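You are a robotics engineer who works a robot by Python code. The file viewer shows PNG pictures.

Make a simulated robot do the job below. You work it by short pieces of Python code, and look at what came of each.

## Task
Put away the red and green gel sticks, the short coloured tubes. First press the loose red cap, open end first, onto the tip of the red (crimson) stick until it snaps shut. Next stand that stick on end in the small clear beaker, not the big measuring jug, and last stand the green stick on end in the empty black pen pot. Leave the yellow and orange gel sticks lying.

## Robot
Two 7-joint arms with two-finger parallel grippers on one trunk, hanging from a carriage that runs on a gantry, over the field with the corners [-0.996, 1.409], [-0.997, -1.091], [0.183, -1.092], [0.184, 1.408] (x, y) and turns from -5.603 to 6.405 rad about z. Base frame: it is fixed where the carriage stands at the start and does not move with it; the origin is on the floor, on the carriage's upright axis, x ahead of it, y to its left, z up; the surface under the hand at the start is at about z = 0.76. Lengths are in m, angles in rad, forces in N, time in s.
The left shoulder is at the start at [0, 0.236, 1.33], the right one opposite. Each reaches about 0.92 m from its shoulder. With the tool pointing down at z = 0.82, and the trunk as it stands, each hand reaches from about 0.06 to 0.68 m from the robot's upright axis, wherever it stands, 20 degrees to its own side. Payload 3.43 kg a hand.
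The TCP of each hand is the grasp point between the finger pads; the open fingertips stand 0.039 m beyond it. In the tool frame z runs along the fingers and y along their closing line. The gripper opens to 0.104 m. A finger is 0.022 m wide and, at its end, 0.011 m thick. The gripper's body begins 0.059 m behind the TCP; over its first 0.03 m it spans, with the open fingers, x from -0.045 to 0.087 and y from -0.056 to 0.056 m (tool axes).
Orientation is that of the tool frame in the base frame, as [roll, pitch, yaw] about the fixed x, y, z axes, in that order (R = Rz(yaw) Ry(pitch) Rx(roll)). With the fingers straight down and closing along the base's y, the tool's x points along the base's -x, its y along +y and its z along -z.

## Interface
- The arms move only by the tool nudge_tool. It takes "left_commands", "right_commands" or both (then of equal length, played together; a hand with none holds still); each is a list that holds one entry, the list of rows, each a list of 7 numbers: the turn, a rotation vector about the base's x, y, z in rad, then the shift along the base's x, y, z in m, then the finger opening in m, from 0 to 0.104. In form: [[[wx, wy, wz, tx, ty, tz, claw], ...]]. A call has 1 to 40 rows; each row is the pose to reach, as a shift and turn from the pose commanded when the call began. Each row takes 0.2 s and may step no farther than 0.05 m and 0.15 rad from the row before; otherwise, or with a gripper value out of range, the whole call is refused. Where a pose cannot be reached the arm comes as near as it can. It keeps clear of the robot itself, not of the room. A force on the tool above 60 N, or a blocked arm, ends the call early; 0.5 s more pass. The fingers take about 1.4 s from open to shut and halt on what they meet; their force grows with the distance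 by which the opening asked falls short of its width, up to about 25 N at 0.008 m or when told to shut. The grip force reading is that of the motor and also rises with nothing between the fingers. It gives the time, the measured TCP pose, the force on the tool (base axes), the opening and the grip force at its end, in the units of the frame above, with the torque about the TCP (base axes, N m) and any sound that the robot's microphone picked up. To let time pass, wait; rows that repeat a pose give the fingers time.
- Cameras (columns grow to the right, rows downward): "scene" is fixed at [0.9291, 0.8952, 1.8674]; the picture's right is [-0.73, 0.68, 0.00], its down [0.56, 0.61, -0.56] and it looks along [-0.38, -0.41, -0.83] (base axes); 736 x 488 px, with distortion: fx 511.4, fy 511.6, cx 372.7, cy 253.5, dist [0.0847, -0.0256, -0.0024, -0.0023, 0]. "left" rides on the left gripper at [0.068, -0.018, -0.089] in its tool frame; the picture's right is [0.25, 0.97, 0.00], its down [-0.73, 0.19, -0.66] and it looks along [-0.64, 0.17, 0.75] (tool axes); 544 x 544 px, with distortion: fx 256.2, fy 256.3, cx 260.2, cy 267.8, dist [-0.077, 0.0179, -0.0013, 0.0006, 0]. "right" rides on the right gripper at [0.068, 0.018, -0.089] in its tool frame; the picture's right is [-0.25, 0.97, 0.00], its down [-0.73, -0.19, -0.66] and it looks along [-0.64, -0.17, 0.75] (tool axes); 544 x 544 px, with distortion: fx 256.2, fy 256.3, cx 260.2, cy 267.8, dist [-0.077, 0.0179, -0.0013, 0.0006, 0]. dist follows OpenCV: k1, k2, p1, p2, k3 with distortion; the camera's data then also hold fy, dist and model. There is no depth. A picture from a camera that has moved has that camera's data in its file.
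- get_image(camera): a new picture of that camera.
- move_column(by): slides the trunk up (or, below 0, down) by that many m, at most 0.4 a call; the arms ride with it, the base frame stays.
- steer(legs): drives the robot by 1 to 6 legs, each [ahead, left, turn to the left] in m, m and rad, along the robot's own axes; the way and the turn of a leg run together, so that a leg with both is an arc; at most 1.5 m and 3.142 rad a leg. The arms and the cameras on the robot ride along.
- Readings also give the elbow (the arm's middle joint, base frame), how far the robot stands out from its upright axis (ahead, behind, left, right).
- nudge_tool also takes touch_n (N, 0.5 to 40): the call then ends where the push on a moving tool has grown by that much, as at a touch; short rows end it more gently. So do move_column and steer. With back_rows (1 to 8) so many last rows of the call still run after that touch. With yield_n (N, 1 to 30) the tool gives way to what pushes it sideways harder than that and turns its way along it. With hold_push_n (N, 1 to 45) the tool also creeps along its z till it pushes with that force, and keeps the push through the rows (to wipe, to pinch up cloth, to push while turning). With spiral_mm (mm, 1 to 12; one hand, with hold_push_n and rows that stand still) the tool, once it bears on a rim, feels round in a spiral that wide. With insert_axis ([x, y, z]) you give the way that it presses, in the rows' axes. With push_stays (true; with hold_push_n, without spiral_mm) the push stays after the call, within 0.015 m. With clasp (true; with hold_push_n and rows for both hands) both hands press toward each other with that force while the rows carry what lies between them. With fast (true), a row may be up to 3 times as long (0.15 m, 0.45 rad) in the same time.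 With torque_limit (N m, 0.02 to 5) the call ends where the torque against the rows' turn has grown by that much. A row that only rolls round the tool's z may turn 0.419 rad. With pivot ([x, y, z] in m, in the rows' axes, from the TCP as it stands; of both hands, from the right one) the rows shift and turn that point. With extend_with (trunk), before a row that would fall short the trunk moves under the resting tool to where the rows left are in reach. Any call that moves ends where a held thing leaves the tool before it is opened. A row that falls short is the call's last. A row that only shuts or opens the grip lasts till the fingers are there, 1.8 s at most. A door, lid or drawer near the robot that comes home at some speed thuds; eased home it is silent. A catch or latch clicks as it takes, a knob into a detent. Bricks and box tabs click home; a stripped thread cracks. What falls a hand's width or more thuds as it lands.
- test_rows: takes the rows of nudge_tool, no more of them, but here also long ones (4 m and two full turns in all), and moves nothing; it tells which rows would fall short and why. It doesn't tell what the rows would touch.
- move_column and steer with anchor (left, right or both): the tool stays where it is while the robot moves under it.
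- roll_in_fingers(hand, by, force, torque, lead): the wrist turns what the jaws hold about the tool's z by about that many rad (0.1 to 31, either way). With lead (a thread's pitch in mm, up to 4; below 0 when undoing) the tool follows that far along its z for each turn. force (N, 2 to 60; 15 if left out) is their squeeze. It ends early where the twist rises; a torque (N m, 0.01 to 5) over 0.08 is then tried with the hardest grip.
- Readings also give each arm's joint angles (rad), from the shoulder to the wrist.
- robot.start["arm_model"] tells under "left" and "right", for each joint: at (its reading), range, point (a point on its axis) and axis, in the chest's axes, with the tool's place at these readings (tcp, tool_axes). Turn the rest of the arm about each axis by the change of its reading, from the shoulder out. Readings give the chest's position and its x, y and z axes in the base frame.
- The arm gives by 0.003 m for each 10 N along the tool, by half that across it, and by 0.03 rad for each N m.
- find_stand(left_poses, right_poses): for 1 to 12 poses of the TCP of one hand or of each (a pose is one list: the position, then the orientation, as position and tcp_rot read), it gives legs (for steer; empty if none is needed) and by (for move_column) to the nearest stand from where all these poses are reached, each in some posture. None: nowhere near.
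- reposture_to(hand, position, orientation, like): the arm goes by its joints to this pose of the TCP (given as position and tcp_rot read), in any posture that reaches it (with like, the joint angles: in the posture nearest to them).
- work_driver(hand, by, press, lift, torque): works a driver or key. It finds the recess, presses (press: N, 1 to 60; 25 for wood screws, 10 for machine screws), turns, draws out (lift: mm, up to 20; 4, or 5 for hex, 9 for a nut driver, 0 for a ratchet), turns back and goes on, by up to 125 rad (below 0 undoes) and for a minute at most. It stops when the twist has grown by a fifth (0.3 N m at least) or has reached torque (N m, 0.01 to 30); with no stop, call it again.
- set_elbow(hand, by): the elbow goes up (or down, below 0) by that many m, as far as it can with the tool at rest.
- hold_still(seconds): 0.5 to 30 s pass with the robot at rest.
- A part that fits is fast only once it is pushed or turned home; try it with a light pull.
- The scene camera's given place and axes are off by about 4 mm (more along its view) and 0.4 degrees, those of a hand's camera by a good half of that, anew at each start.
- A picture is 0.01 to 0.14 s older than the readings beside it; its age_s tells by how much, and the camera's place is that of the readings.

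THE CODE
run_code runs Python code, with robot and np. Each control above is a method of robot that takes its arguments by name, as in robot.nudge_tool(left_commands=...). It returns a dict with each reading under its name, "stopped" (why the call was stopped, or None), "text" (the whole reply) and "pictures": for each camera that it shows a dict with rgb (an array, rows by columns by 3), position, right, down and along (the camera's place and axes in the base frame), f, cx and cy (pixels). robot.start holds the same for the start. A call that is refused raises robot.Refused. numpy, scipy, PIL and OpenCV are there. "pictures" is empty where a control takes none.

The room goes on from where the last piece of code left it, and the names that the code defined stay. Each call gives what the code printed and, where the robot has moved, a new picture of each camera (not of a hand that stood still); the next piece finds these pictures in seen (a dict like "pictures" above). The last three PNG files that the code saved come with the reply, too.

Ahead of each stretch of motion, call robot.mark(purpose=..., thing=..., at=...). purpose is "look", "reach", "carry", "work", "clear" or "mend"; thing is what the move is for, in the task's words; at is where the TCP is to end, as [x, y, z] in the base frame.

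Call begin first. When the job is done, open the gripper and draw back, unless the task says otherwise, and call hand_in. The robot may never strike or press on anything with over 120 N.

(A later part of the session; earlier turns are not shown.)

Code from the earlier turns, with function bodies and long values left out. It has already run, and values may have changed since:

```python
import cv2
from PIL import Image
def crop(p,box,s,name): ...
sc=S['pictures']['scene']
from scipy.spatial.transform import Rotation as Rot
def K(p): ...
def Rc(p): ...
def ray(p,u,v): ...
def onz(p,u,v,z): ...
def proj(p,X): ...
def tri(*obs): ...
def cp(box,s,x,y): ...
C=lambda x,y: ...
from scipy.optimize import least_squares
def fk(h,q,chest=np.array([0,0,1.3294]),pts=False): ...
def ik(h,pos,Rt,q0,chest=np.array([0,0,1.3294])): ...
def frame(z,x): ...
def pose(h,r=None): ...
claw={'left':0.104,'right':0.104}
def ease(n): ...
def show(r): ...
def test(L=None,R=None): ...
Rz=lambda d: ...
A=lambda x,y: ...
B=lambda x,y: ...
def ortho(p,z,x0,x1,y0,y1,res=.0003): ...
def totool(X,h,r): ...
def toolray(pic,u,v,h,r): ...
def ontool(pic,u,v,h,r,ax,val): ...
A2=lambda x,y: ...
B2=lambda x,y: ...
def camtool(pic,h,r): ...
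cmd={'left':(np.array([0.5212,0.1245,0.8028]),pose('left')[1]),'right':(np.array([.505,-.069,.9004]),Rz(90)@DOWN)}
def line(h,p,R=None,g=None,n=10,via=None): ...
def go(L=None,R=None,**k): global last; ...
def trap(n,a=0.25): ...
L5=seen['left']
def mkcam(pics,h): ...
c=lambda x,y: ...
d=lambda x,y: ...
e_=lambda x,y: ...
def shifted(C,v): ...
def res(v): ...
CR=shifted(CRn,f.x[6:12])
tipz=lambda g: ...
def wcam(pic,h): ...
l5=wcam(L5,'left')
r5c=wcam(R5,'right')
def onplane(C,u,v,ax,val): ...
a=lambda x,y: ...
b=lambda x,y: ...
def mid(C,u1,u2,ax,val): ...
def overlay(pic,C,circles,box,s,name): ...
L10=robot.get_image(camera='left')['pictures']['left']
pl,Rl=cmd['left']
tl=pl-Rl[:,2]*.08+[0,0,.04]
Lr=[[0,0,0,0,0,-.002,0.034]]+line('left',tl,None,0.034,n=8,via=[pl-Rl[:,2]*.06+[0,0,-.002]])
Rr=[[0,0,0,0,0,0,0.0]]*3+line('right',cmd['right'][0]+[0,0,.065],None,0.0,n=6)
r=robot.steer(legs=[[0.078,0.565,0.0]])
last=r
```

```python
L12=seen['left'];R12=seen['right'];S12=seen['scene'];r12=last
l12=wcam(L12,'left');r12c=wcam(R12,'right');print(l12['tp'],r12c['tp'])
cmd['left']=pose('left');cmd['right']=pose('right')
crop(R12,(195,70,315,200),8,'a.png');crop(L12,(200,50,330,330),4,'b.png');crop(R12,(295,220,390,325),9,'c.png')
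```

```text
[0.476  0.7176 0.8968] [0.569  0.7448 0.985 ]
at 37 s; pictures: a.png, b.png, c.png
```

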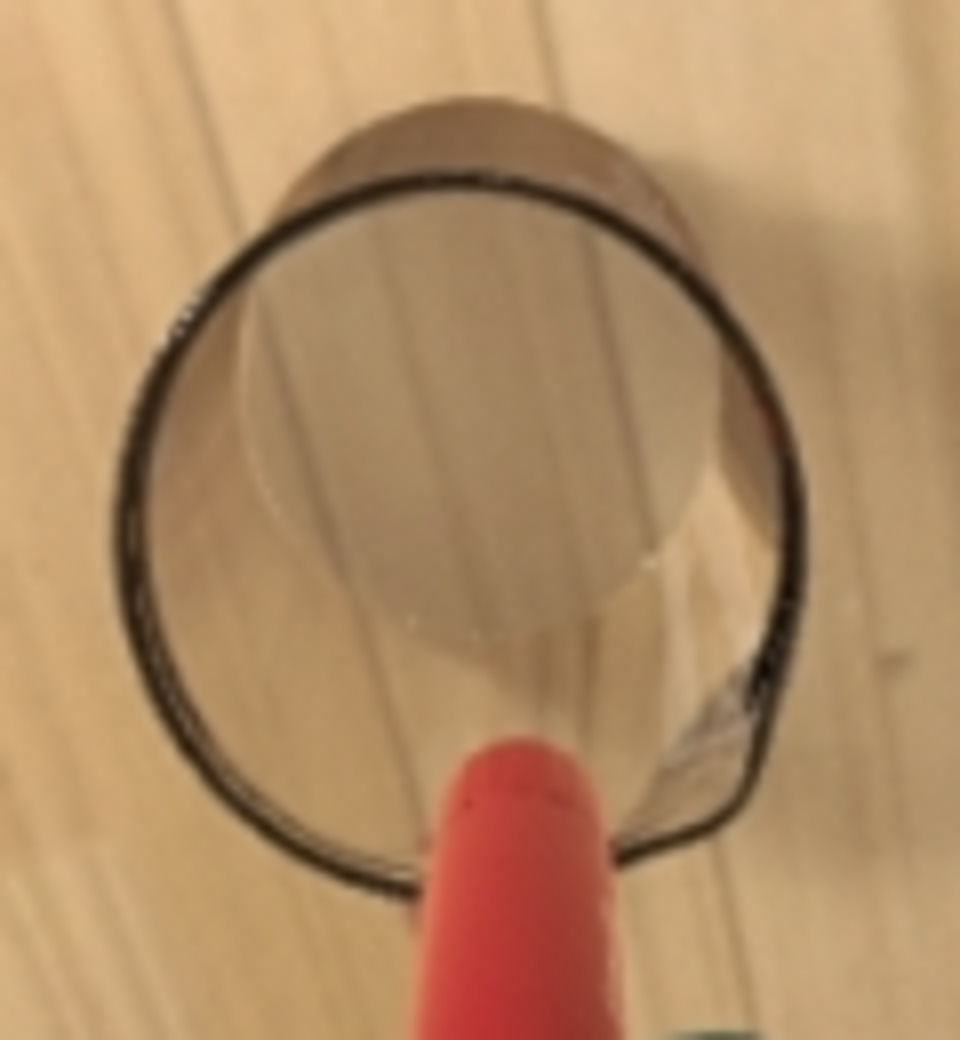

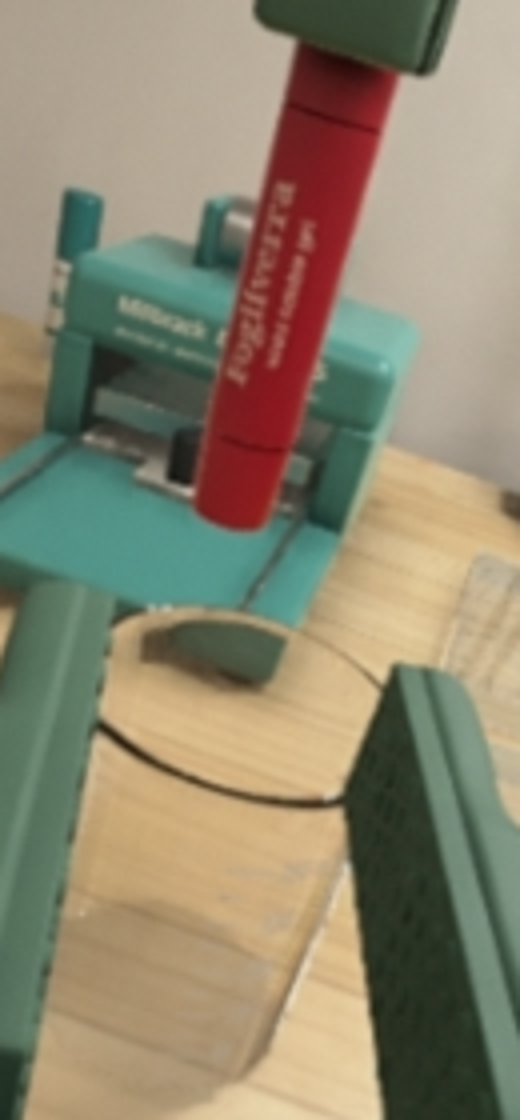

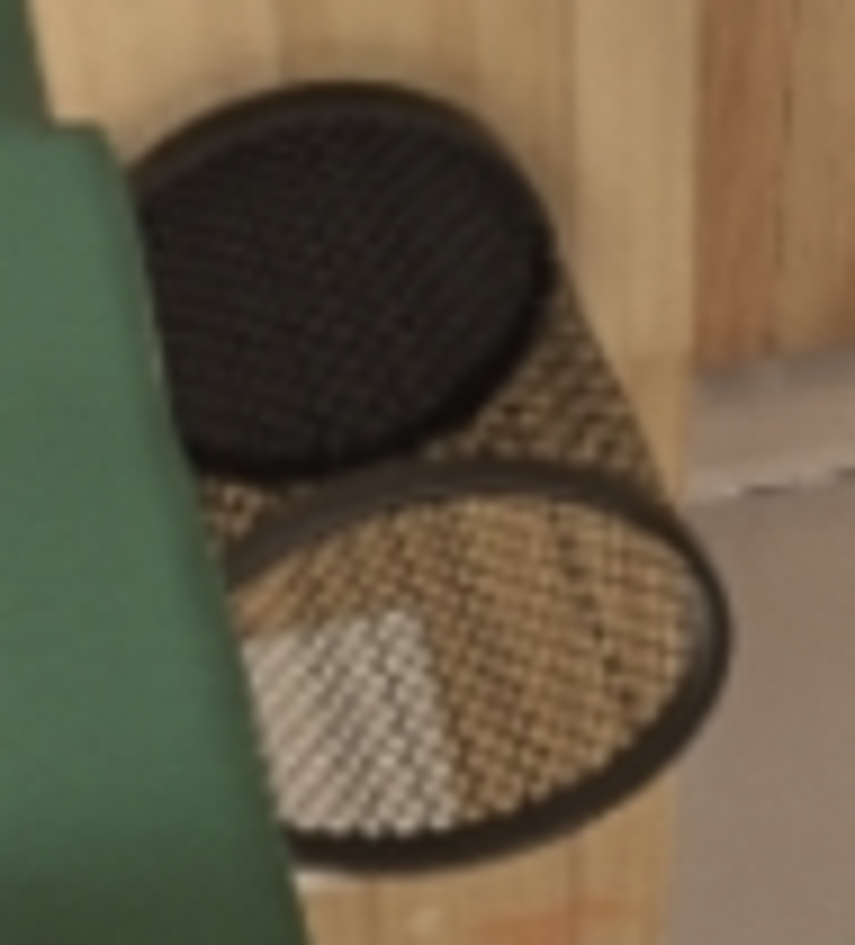

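```python
a=lambda x,y:cp((195,70),8,x,y);b=lambda x,y:cp((200,50),4,x,y);c=lambda x,y:cp((295,220),9,x,y)
def fitcirc(obs,x0):
    def res(v):
        t=np.linspace(0,2*np.pi,1500);P=np.c_[v[0]+v[3]*np.cos(t),v[1]+v[3]*np.sin(t),np.full(t.size,v[2])];e=[]
        for pic,pts in obs:
            uv=proj(pic,P).astype(np.float32)
            e+=[cv2.pointPolygonTest(uv,(float(u),float(w)),True) for u,w in pts]
        return e
    f=least_squares(res,x0,diff_step=1e-3,x_scale=.01);return f.x,np.abs(f.fun).max()
bk=fitcirc([(r12c,[a(470,180),a(270,240),a(165,365),a(128,530),a(180,730),a(330,868),a(795,540),a(760,385),a(640,235)]),(l12,[b(110,732),b(190,780),b(300,803),b(350,658),b(290,627)])],[.57,.74,.85,.03]);print('beaker',bk)
pot=fitcirc([(r12c,[c(500,478),c(350,510),c(250,570),c(650,510),c(718,630),c(660,745),c(520,830),c(380,855)]),(l12,[(20,151),(45,168),(25,185),(5,190)])],[.51,.94,.85,.04]);print('pot',pot)
print('pot base',[onz(r12c,*c(*q),.762) for q in ((350,82),(555,255),(290,480),(135,180))])
def plane(C,u1,u2,v1,v2):
    o,d1=ray(C,*u1);d2=ray(C,*u2)[1];e1=ray(C,*v1)[1];e2=ray(C,*v2)[1]
    n1=np.cross(d1,d2);n2=np.cross(e1,e2);n=n1/np.linalg.norm(n1)+n2/np.linalg.norm(n2);return o,n/np.linalg.norm(n)
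oL_,nL=plane(l12,b(298,45),b(194,505),b(397,76),b(273,516));print('left plane normal',nL)
butt=tri((l12,*b(233,513)),(r12c,*a(520,818)));print('butt',butt,r12c['tR'].T@(butt[0]-r12c['tp']))
print('butt in tool',onplane(CR,*a(520,818),2,.095),'seam',mid(l12,b(286,98),b(383,126),0,.57))
print('green',onz(l12,416,308,.7705),onz(l12,403,265,.7705))
```

```text
beaker (array([0.5713, 0.7308, 0.8564, 0.0339]), np.float64(1.258251718014699))
pot (array([0.5095, 0.9319, 0.8573, 0.0382]), np.float64(0.5659777345098739))
pot base [array([0.4991, 0.8962, 0.762 ]), array([0.4674, 0.9399, 0.762 ]), array([0.516 , 0.9804, 0.762 ]), array([0.5351, 0.9065, 0.762 ])]
left plane normal [-0.1785  0.9839 -0.0091]
butt (array([0.5686, 0.743 , 0.8933]), [0.0001290570397712801, 0.00012905703977132325]) [0.0014 0.0005 0.0917]
butt in tool [0.0001 0.0002 0.095 ] seam (array([0.57  , 0.7438, 0.9566]), 0.0149)
green [0.6562 0.5156 0.7705] [0.7517 0.5165 0.7705]
at 37 s; pictures: none, as the robot has not moved
```

```python
p0=cmd['right'][0];tgt=np.array([.572,.7318,.868])
robot.mark(purpose='carry',thing='red gel stick',at=[.572,.732,.857])
r=go(None,line('right',tgt,None,0.0,n=9,via=[[tgt[0],tgt[1],.975],[tgt[0],tgt[1],.94]]))
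if not r['stopped']:
    r=go(None,[[0,0,0,0,0,-.002*i,0.0] for i in range(1,10)],touch_n=2.5)
L13=robot.get_image(camera='left')['pictures']['left']
crop(L13,(170,120,370,350),4,'a.png')
```

```text
t 39.7 stopped None
left [0.4747, 0.7182, 0.8962] [-2.936, -1.56, 0.058] F [0.4, 0.1, 0.3] T [-0.06, 0.03, 0.02] open 0.0338 0.0 q [-0.654, -0.808, 0.651, 1.407, 1.042, 1.11, 1.658]
right [0.572, 0.7324, 0.8684] [-3.141, -0.001, -1.57] F [-0.7, -0.1, 0.6] T [0.02, 0.03, 0.01] open 0.016 24.5 q [-0.672, 0.857, -0.164, 0.871, 2.529, 1.899, 1.637]
["right joints allow a turn about the tool's z of: [1.222, -4.538]"]
t 41.5 stopped stopped in row 7 (right hand): the force on the tool changed by as much as was asked; the commanded pose now lies on the row's line, as far along as the tool got
left [0.4748, 0.7183, 0.8962] [-2.928, -1.559, 0.05] F [0.2, 0.1, -0.6] T [-0.03, 0.01, 0.02] open 0.0338 0.1 q [-0.654, -0.808, 0.651, 1.408, 1.042, 1.11, 1.658]
right [0.5724, 0.7326, 0.8589] [-3.141, -0.003, -1.57] F [-1.1, -0.9, 0.1] T [0.0, 0.01, 0.02] open 0.016 25.0 q [-0.672, 0.873, -0.175, 0.833, 2.55, 1.855, 1.658]
["right joints allow a turn about the tool's z of: [1.222, -4.538]", "stopped in row 7 (right hand): the force on the tool changed by as much as was asked; the commanded pose now lies on the row's line, as far along as the tool got"]
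at 42 s; pictures: scene, right, a.png
```

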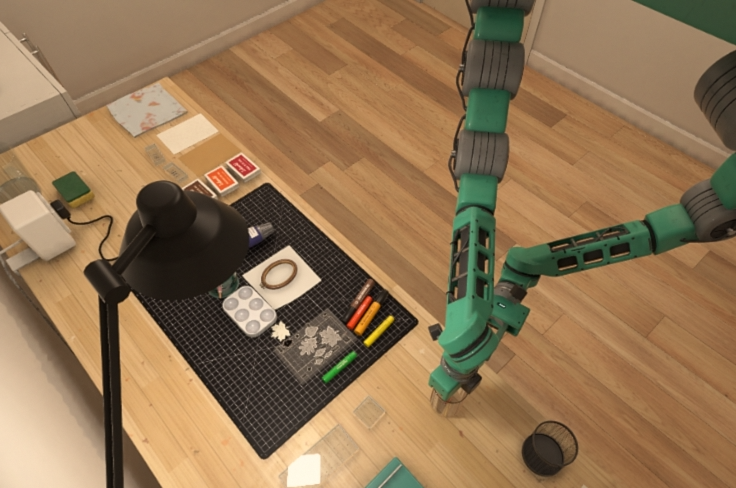

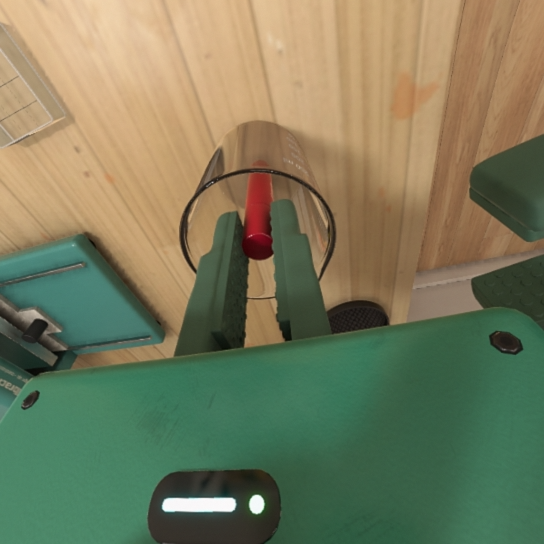

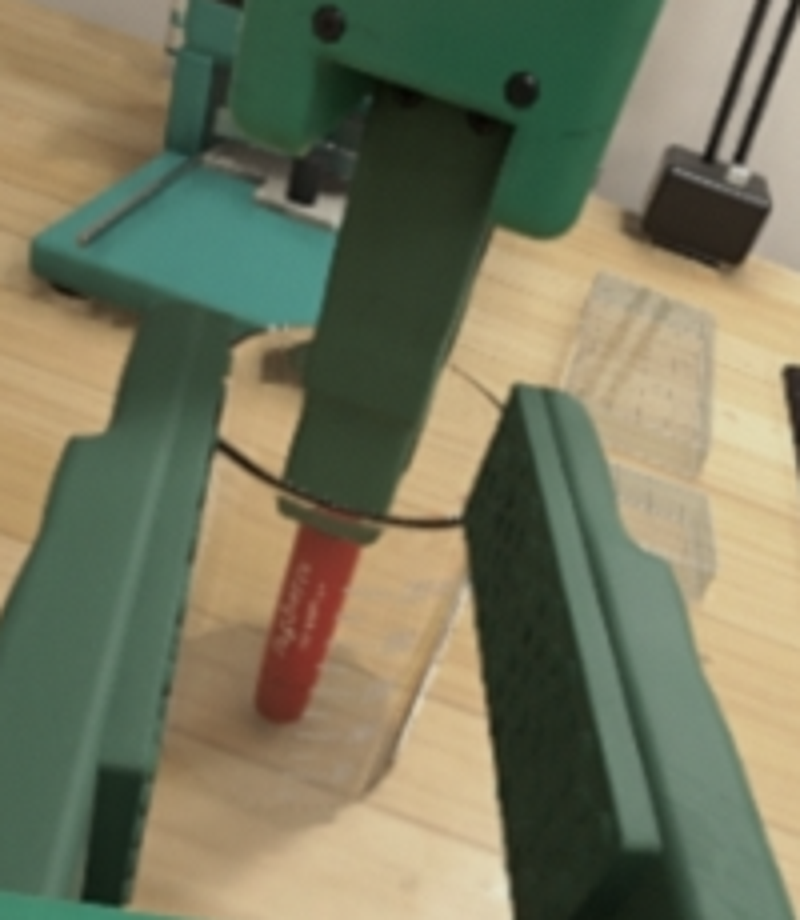

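```python
ch=np.array([.0775,.573,1.3294]);E=np.radians(38)
RG=Rz(.5)@frame([np.cos(E),0,-np.sin(E)],[0,0,1])
qL=np.array(last['left_joint angles'])
qG,e=ik('left',np.array([.65,.516,.787]),RG,qL,ch);print('grasp',qG,e)
for az in (-120,-90,-60,-30,0,30,45,60,75,90,120):
    h=np.array([np.cos(np.radians(az)),np.sin(np.radians(az)),0])
    RP=frame(h*np.sin(E)+[0,0,-np.cos(E)],[0,0,-1])
    print(az,round(Rot.from_matrix(RP@RG.T).magnitude(),2),[ik('left',np.array([.51,.932,.86]),RP,np.r_[qG[:6],j],ch) for j in ((2,) if az<20 else (-2,))])
# motor box of the right hand as the left camera saw it
for uv in ((437,170),(453,190),(500,210),(490,98),(513,195)):
    o,d=ray(l5,*uv);o=r5c['tR'].T@(o-r5c['tp']);d=r5c['tR'].T@d
    print(uv,[o+d*(y-o[1])/d[1] for y in (-.015,.015)])
crop(L5,(400,60,544,330),4,'a.png');crop(L12,(380,240,500,400),6,'b.png')
```

```text
grasp [-0.6302  0.1779  0.3744  0.7579  2.1042  0.805   0.9164] 0.0
-120 1.82 [(array([ 0.4445,  0.1735,  0.7936,  0.4892,  2.4218,  2.6585, -0.4463]), 0.0)]
-90 2.09 [(array([0.5329, 0.0933, 0.3942, 1.1451, 2.7438, 2.5232, 0.1701]), 0.0)]
-60 2.41 [(array([ 0.5438,  0.2334, -0.2268,  1.7653,  2.8623,  2.3242,  0.8018]), 0.2863)]
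-30 2.77 [(array([ 0.4351,  0.0517, -0.2271,  2.0177,  2.8623,  1.9154,  1.6166]), 0.4853)]
0 3.14 [(array([ 0.3178, -0.1443, -0.2245,  2.1312,  2.8623,  1.3825,  2.4447]), 0.2055)]
30 2.78 [(array([ 0.1776, -0.8617,  1.0705,  1.3428,  2.5831,  1.0939, -3.002 ]), 0.0003)]
45 2.6 [(array([ 0.0877, -0.5277,  0.5645,  1.632 ,  2.3055,  1.3797, -2.7643]), 0.0001)]
60 2.42 [(array([ 0.0241, -0.5055,  0.6898,  1.4677,  2.1058,  1.5634, -2.5262]), 0.0)]
75 2.26 [(array([-0.0109, -0.5056,  0.9176,  1.19  ,  1.9638,  1.734 , -2.3215]), 0.0)]
90 2.1 [(array([-0.0205, -0.4332,  1.0543,  0.9327,  1.8633,  1.9096, -2.1593]), 0.0)]
120 1.83 [(array([ 0.0177, -0.1436,  1.0363,  0.5963,  1.7328,  2.2709, -1.9335]), 0.0)]
(437, 170) [array([-0.0407, -0.015 , -0.0666]), array([-0.0532,  0.015 , -0.0709])]
(453, 190) [array([-0.0277, -0.015 , -0.0609]), array([-0.0429,  0.015 , -0.0663])]
(500, 210) [array([-0.0006, -0.015 , -0.0604]), array([-0.0215,  0.015 , -0.066 ])]
(490, 98) [array([-0.0393, -0.015 , -0.0993]), array([-0.0521,  0.015 , -0.0967])]
(513, 195) [array([-0.001 , -0.015 , -0.0689]), array([-0.0218,  0.015 , -0.0727])]
at 42 s; pictures: a.png, b.png
```

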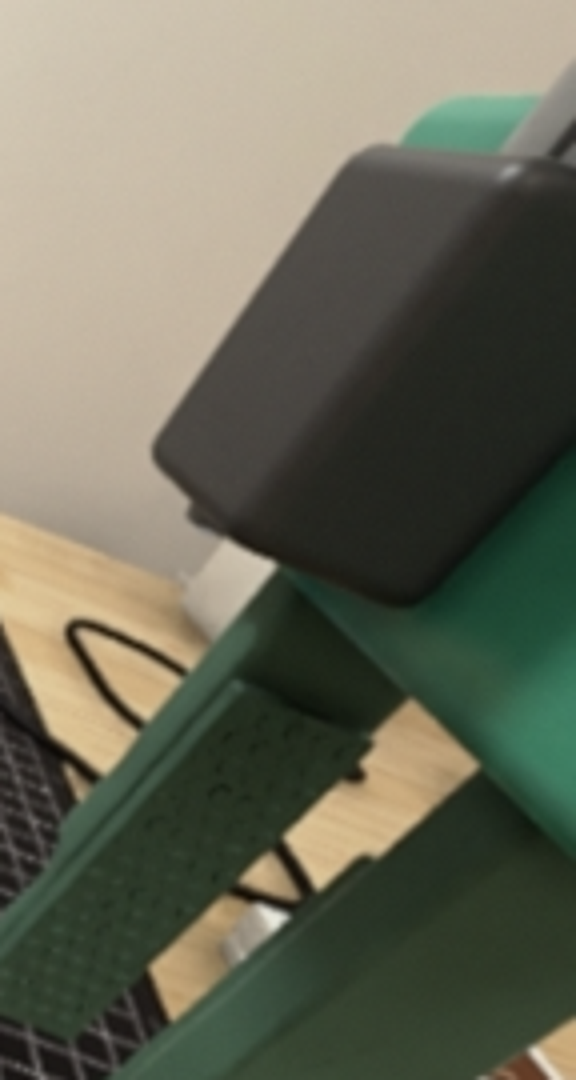

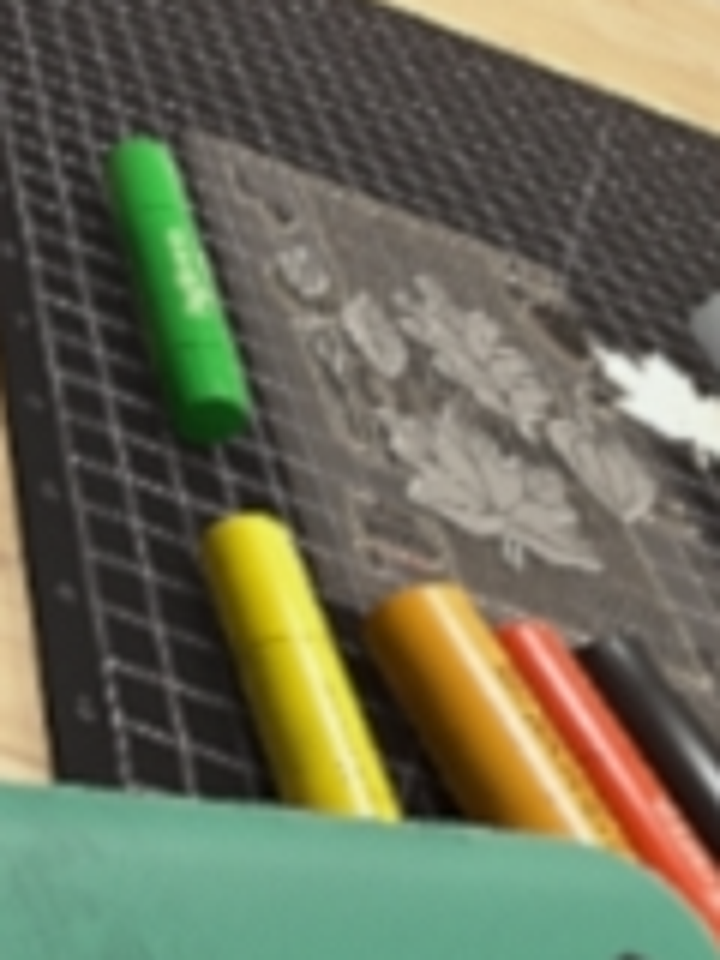

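```python
p0=cmd['right'][0];tgt=p0+[0,0,.07]
robot.mark(purpose='clear',thing='red gel stick',at=tgt.tolist())
claw['right']=0.0225
r=go(None,[[0,0,0,0,0,0,0.0225]]+line('right',tgt,None,0.0225,n=7))
L14=robot.get_image(camera='left')['pictures']['left']
crop(L14,(170,120,370,350),4,'a.png')
for az in (-130,-120,-110,-100,-90,60,75):
    h=np.array([np.cos(np.radians(az)),np.sin(np.radians(az)),0])
    RP=frame(h*np.sin(E)+[0,0,-np.cos(E)],[0,0,-1])
    print(az,ik('left',np.array([.51,.932,.975]),RP,np.r_[qG[:6],0 if az<0 else -2],ch))
```

```text
t 44.1 stopped None
left [0.4747, 0.7183, 0.8962] [-2.934, -1.561, 0.058] F [0.4, -0.7, 0.2] T [-0.01, -0.01, -0.01] open 0.0338 0.0 q [-0.654, -0.808, 0.651, 1.408, 1.042, 1.11, 1.658]
right [0.5706, 0.7318, 0.929] [-3.139, -0.003, -1.567] F [0.2, -0.1, -0.6] T [-0.01, -0.02, -0.02] open 0.0221 0.0 q [-0.672, 0.806, -0.077, 0.995, 2.398, 2.14, 1.504]
["right joints allow a turn about the tool's z of: [1.396, -4.538]"]
-130 (array([ 0.4095,  0.0865,  1.4166,  0.0349,  2.1739,  2.8623, -0.7447]), 0.1385)
-120 (array([ 0.4446,  0.0696,  1.4323,  0.0349,  2.2538,  2.8623, -0.5949]), 0.0241)
-110 (array([ 0.4775, -0.0337,  1.4074,  0.2199,  2.337 ,  2.8623, -0.422 ]), 0.0002)
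-100 (array([ 0.5072, -0.133 ,  1.3218,  0.4821,  2.4404,  2.8352, -0.2111]), 0.0001)
-90 (array([ 0.5329, -0.2058,  1.2283,  0.7138,  2.5931,  2.7346,  0.0587]), 0.0)
60 (array([ 0.0241, -0.6409,  1.0124,  1.5151,  2.0119,  1.8269, -2.7673]), 0.0001)
75 (array([-0.0109, -0.5838,  1.124 ,  1.313 ,  1.8302,  2.0159, -2.6098]), 0.0)
at 44 s; pictures: scene, right, a.png
```

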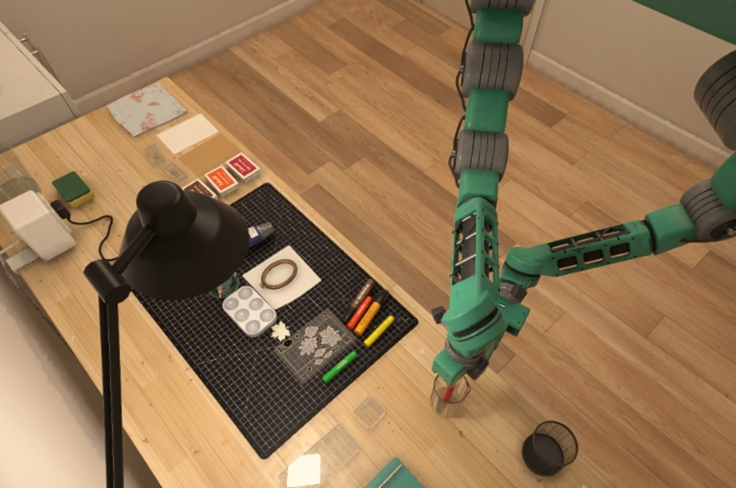

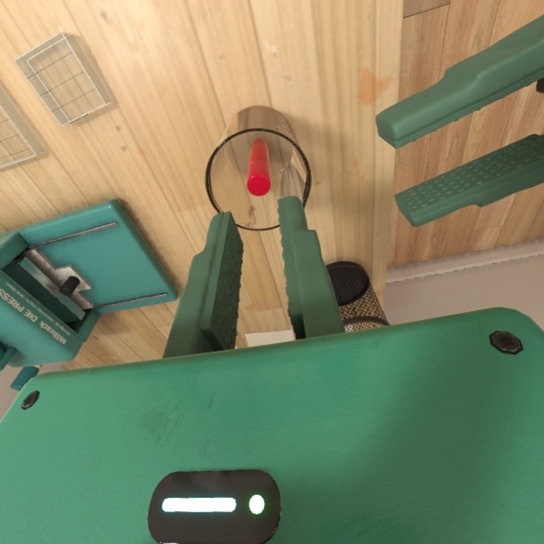

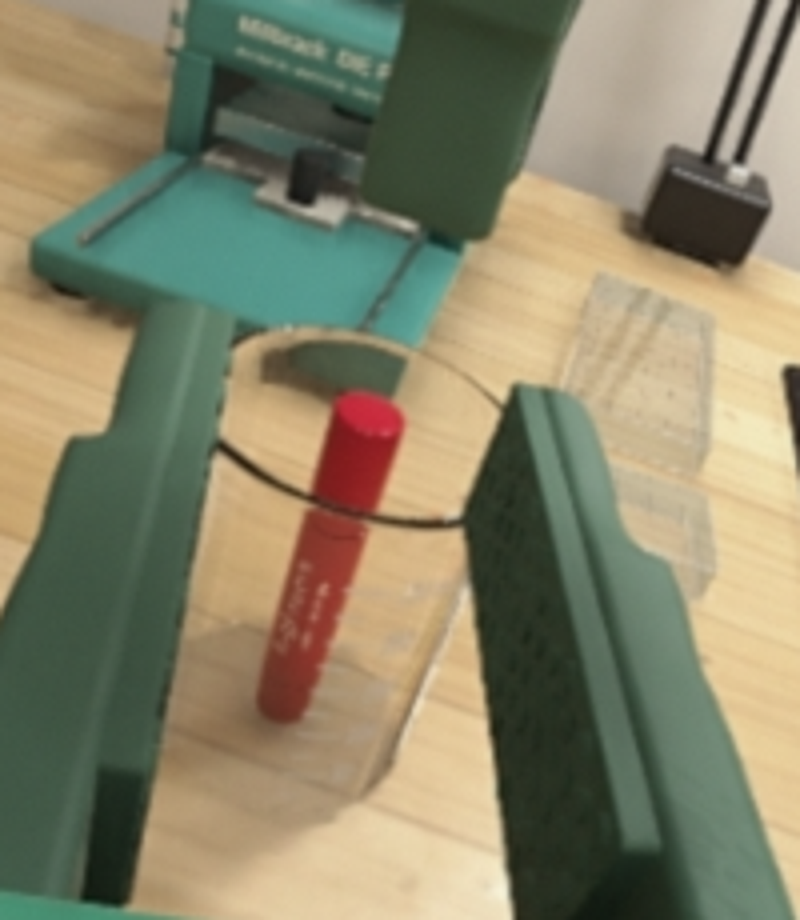

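```python
pr=cmd['right'][0];pl=cmd['left'][0]
Rr=line('right',[.56,.25,.99],None,0.104,n=18,via=[[.575,.70,1.02]]);Rr+=[Rr[-1]]*4
Lr=[[0,0,0,0,0,0,.034]]*7+line('left',[.638,.516,.822],RG,0.03,n=15,via=[[.49,.58,.90],[.60,.516,.87]])
robot.mark(purpose='reach',thing='green gel stick',at=[.651,.516,.787])
if 'every row' in test(Lr,Rr):
    r=go(Lr,Rr)
    L15=robot.get_image(camera='left')['pictures']['left'];R15=robot.get_image(camera='right')['pictures']['right'];r15=last
    crop(L15,(180,150,350,320),6,'a.png');crop(R15,(150,230,380,350),5,'b.png')
```

```text
every row is in reach
Traceback (most recent call last):
  File "code32", line 7, in <module>
    r=go(Lr,Rr)
  File "code13", line 16, in go
    r=robot.nudge_tool(**a,**k); last=r
Refused: row 12 steps farther than a row can; nothing moved
at 44 s; pictures: scene
```

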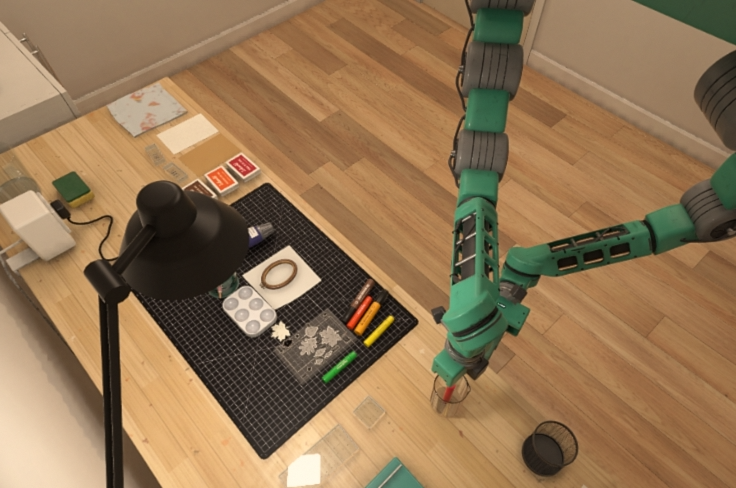

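```python
def steps(rows):
    a=np.vstack([np.zeros(7),rows]);Rs=Rot.from_rotvec(a[:,:3])
    return np.linalg.norm(np.diff(a[:,3:6],axis=0),axis=1).max(),(Rs[1:]*Rs[:-1].inv()).magnitude().max()
Rr=line('right',[.56,.25,.99],None,0.104,n=19,via=[[.575,.58,1.02]]);Rr+=[Rr[-1]]*3
print(steps(Lr),steps(Rr))
robot.mark(purpose='reach',thing='green gel stick',at=[.651,.516,.787])
if 'every row' in test(Lr,Rr):
    r=go(Lr,Rr)
    L15=robot.get_image(camera='left')['pictures']['left'];R15=robot.get_image(camera='right')['pictures']['right'];r15=last
    crop(L15,(180,150,350,320),6,'a.png');crop(R15,(150,230,380,350),5,'b.png')
```

```text
(np.float64(0.03227440331492155), np.float64(0.07300144249088172)) (np.float64(0.04223543548908626), np.float64(0.0))
every row is in reach
t 48.9 stopped None
left [0.6402, 0.5164, 0.8219] [-3.137, -0.907, 0.007] F [0.1, 0.3, 0.0] T [0.0, 0.01, 0.0] open 0.0309 0.1 q [-0.648, -0.005, 0.684, 0.691, 2.128, 0.866, 0.846]
right [0.5584, 0.2504, 0.9891] [-3.139, -0.001, -1.567] F [0.8, 0.4, -0.3] T [-0.02, 0.01, -0.03] open 0.1021 0.1 q [0.185, 0.026, 0.646, 1.375, 1.906, 2.798, 0.15]
["left joints allow a turn about the tool's z of: [4.014, -2.269]", "right joints allow a turn about the tool's z of: [2.793, -3.491]"]
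at 49 s; pictures: scene, right, left, a.png, b.png
```

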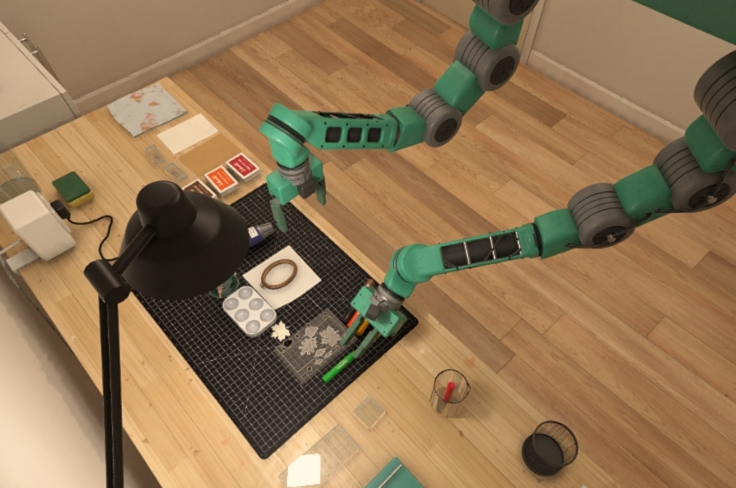

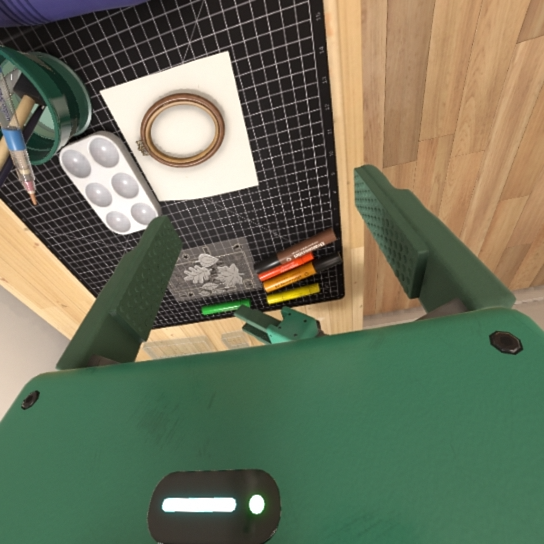

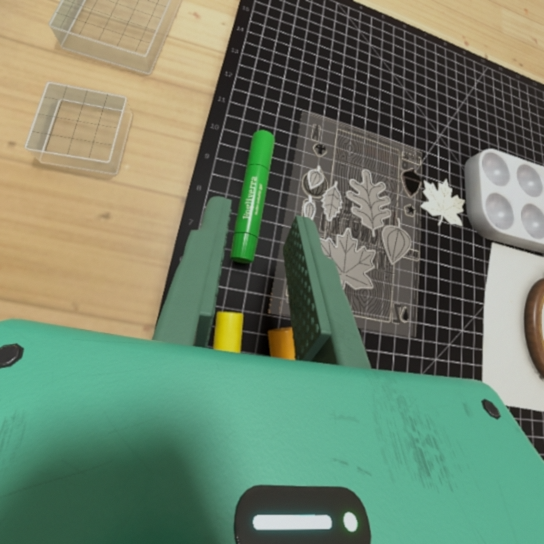

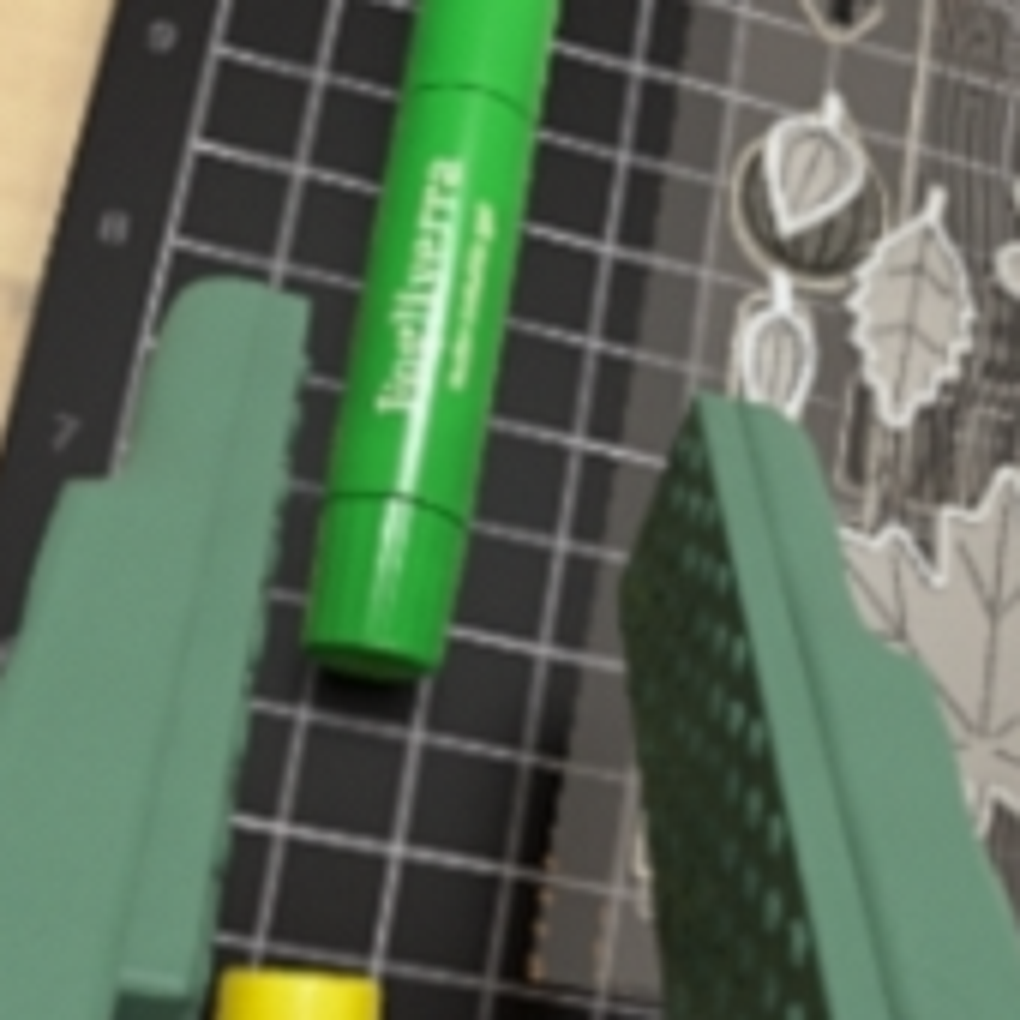

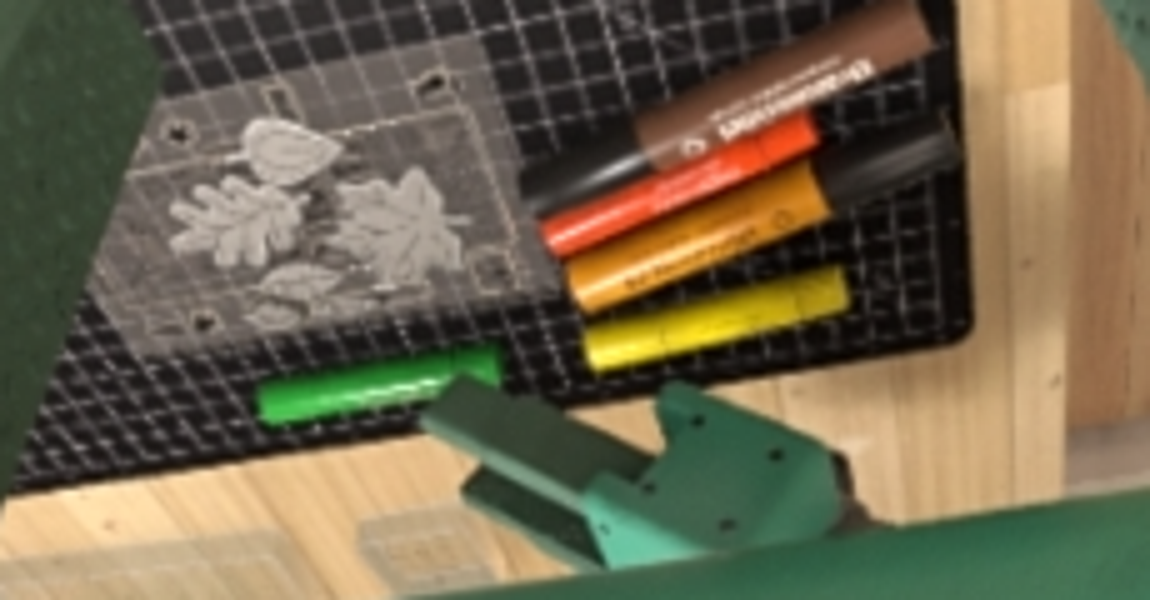

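```python
l15=wcam(L15,'left');r15c=wcam(R15,'right');print(l15['tp'],cmd['left'][0],pose('left')[0]);print(l15['tR'],RG)
a=lambda x,y:cp((180,150),6,x,y);b=lambda x,y:cp((150,230),5,x,y)
n_=mid(l15,a(303,651),a(440,673),2,.7705);k_=mid(l15,a(325,497),a(470,524),2,.7705);s_=mid(l15,a(403,92),a(536,122),2,.7705)
print(n_,k_,s_,onz(l15,264,135,.7705))
print('yaw',np.degrees(np.arctan2(*(s_[0]-n_[0])[1::-1])))
print('sheet corner',tri((l15,302,111),(r15c,*b(137,362))),[onz(l15,*a(*q),.765) for q in ((590,580),(690,50),(540,900))])
print('near end',tri((l15,*a(372,662)),(r15c,*b(503,366))))
Image.fromarray(ortho(l15,.7705,.6,.78,.45,.58,.0002)).save('a.png')
```

```text
[0.6396 0.5153 0.8221] [0.638 0.516 0.822] [0.6402 0.5164 0.8219]
[[ 0.6155  0.0117  0.788 ]
 [ 0.0055 -0.9999  0.0105]
 [ 0.7881 -0.0021 -0.6155]] [[ 0.6156  0.0087  0.788 ]
 [ 0.0054 -1.      0.0069]
 [ 0.788   0.     -0.6157]]
(array([0.6485, 0.5179, 0.7705]), 0.0147) (array([0.6656, 0.5181, 0.7705]), 0.016) (array([0.7157, 0.5188, 0.7705]), 0.0158) [0.7429 0.5189 0.7705]
yaw 0.776911138832606
sheet corner (array([0.7808, 0.492 , 0.7636]), [0.00015195046264873603, 0.00015195046264889888]) [array([0.6644, 0.4946, 0.765 ]), array([0.7353, 0.4926, 0.765 ]), array([0.6276, 0.4945, 0.765 ])]
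near end (array([0.6468, 0.5181, 0.7726]), [0.0012757079760440158, 0.0012757079760436201])
at 49 s; pictures: a.png
```

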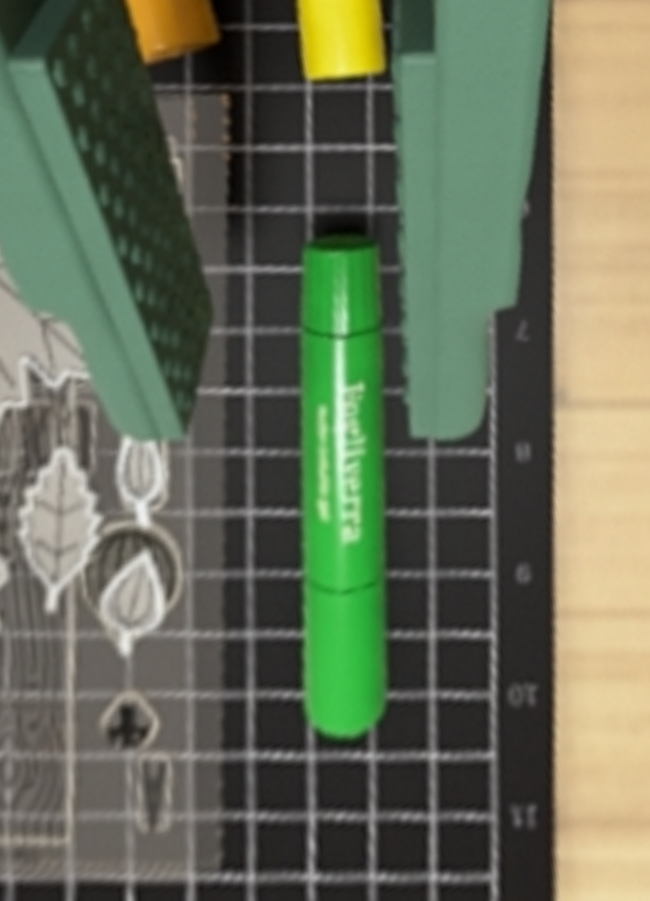

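```python
tgt=cmd['left'][0]+[.0061,.0029,0];tgt[2]=.794
robot.mark(purpose='reach',thing='green gel stick',at=[.646,.518,.787])
r=go(line('left',tgt,None,0.024,n=5,via=[[tgt[0],tgt[1],.815]]))
if not r['stopped']: r=go([[0,0,0,0,0,-0.002*i,0.024] for i in range(1,7)],touch_n=2.5)
L16=robot.get_image(camera='left')['pictures']['left'];R16=robot.get_image(camera='right')['pictures']['right']
crop(L16,(180,130,350,300),6,'a.png');crop(R16,(150,230,380,350),5,'b.png')
```

```text
t 50.4 stopped None
left [0.6438, 0.5195, 0.7933] [-3.137, -0.907, 0.007] F [-0.7, -0.9, 0.3] T [0.0, -0.03, 0.02] open 0.0256 0.1 q [-0.639, 0.077, 0.586, 0.63, 2.089, 0.798, 0.941]
right [0.5584, 0.2505, 0.9891] [-3.14, -0.001, -1.567] F [0.0, -0.5, -0.5] T [0.01, 0.0, 0.02] open 0.1021 0.1 q [0.185, 0.026, 0.646, 1.375, 1.906, 2.798, 0.15]
["left joints allow a turn about the tool's z of: [4.189, -2.094]"]
t 52.1 stopped stopped in row 6 (left hand): the force on the tool changed by as much as was asked; the commanded pose now lies on the row's line, as far along as the tool got
left [0.6459, 0.5194, 0.7863] [-3.14, -0.912, 0.01] F [0.0, -0.1, -0.2] T [-0.04, 0.0, 0.01] open 0.0223 0.1 q [-0.635, 0.099, 0.559, 0.618, 2.075, 0.777, 0.969]
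right [0.5585, 0.2504, 0.9892] [-3.139, -0.001, -1.567] F [-0.3, 0.8, 0.6] T [-0.02, -0.02, 0.03] open 0.1021 0.0 q [0.185, 0.026, 0.646, 1.374, 1.906, 2.798, 0.15]
["left joints allow a turn about the tool's z of: [4.189, -2.094]", "stopped in row 6 (left hand): the force on the tool changed by as much as was asked; the commanded pose now lies on the row's line, as far along as the tool got"]
at 52 s; pictures: scene, left, a.png, b.png
```

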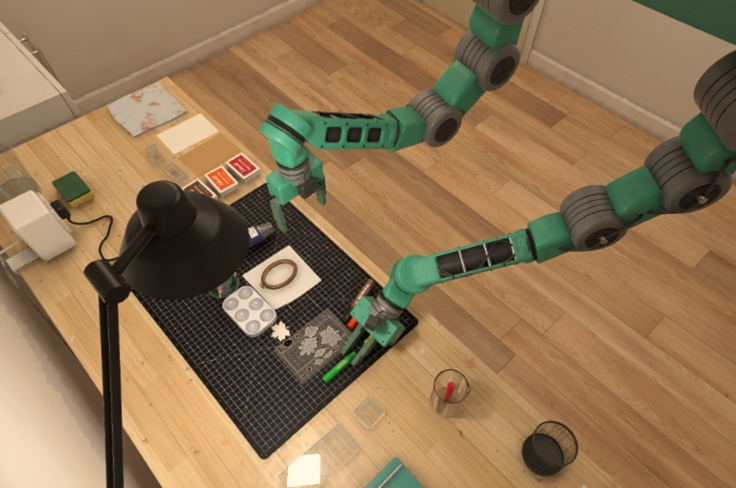

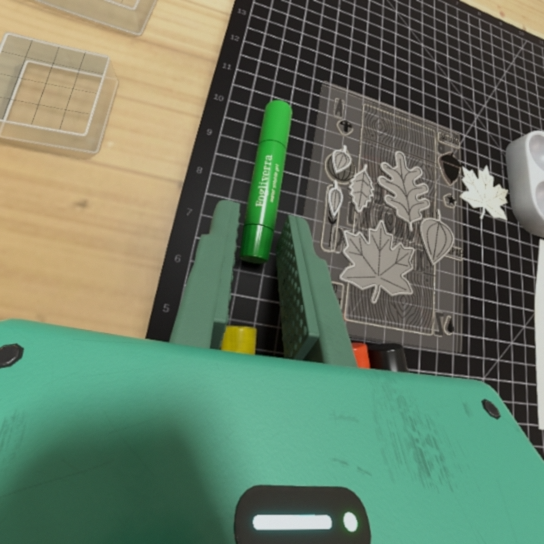

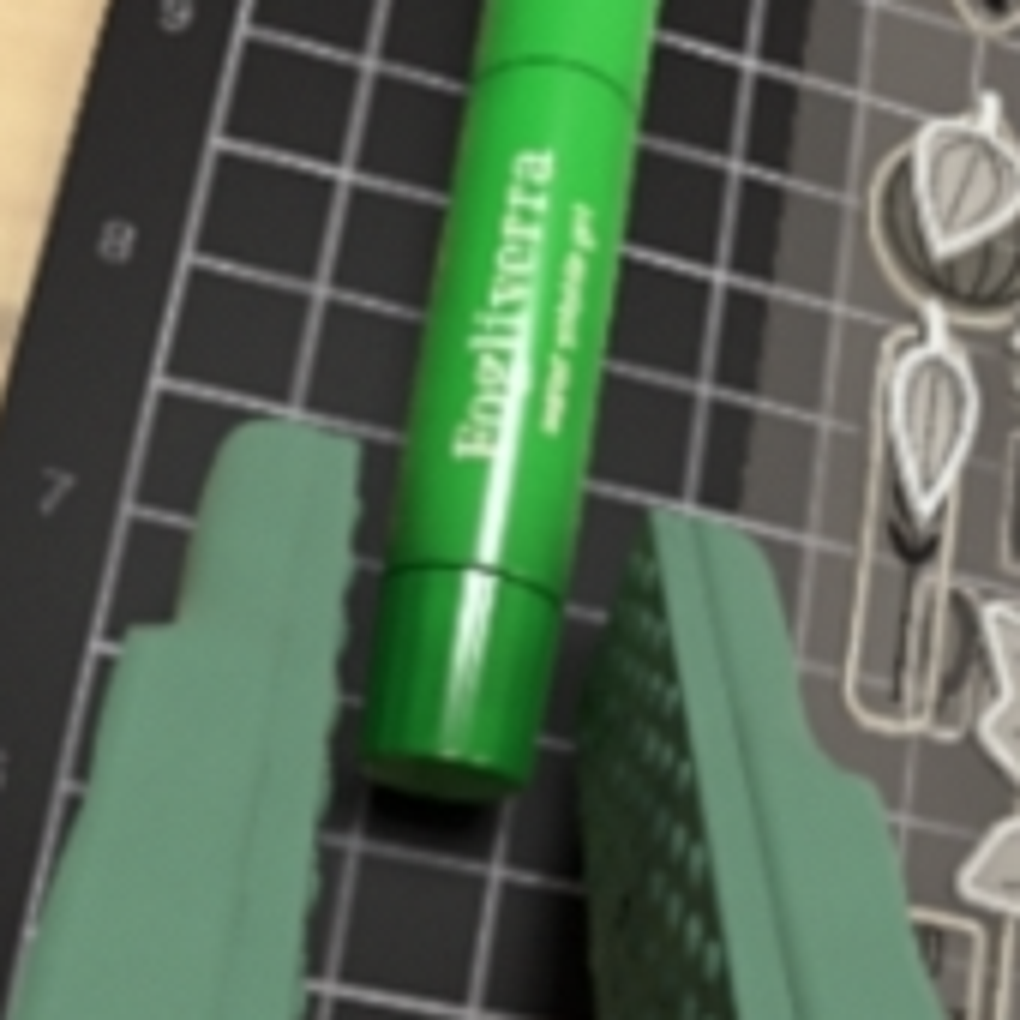

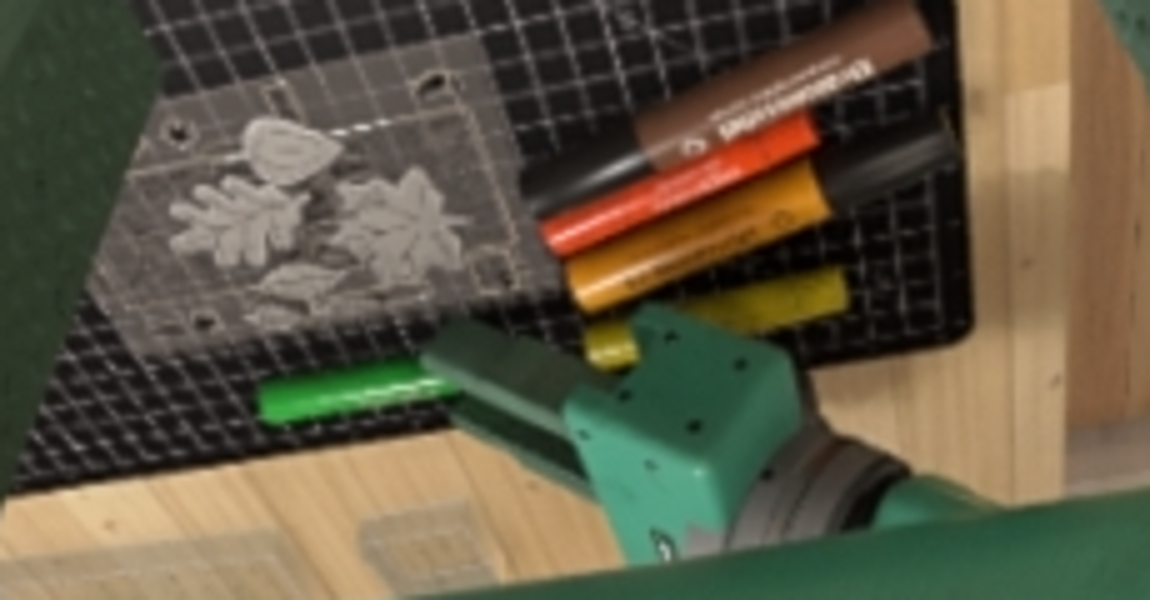

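```python
robot.mark(purpose='reach',thing='green gel stick',at=[.646,.519,.786])
r=go([[0,0,0,0,0,0,0.0]])
L17=robot.get_image(camera='left')['pictures']['left'];r17=last
crop(L17,(180,90,350,280),6,'a.png')
```

```text
t 53.1 stopped None
left [0.6444, 0.521, 0.7869] [-3.14, -0.912, 0.01] F [0.2, -0.1, -0.1] T [0.01, 0.0, 0.03] open 0.015 24.6 q [-0.635, 0.094, 0.562, 0.621, 2.075, 0.778, 0.969]
right [0.5584, 0.2504, 0.9891] [-3.14, -0.001, -1.567] F [0.8, 0.9, 0.6] T [0.0, -0.01, 0.02] open 0.1021 0.1 q [0.185, 0.026, 0.646, 1.375, 1.906, 2.798, 0.15]
["left joints allow a turn about the tool's z of: [4.189, -2.094]"]
at 53 s; pictures: scene, left, a.png
```

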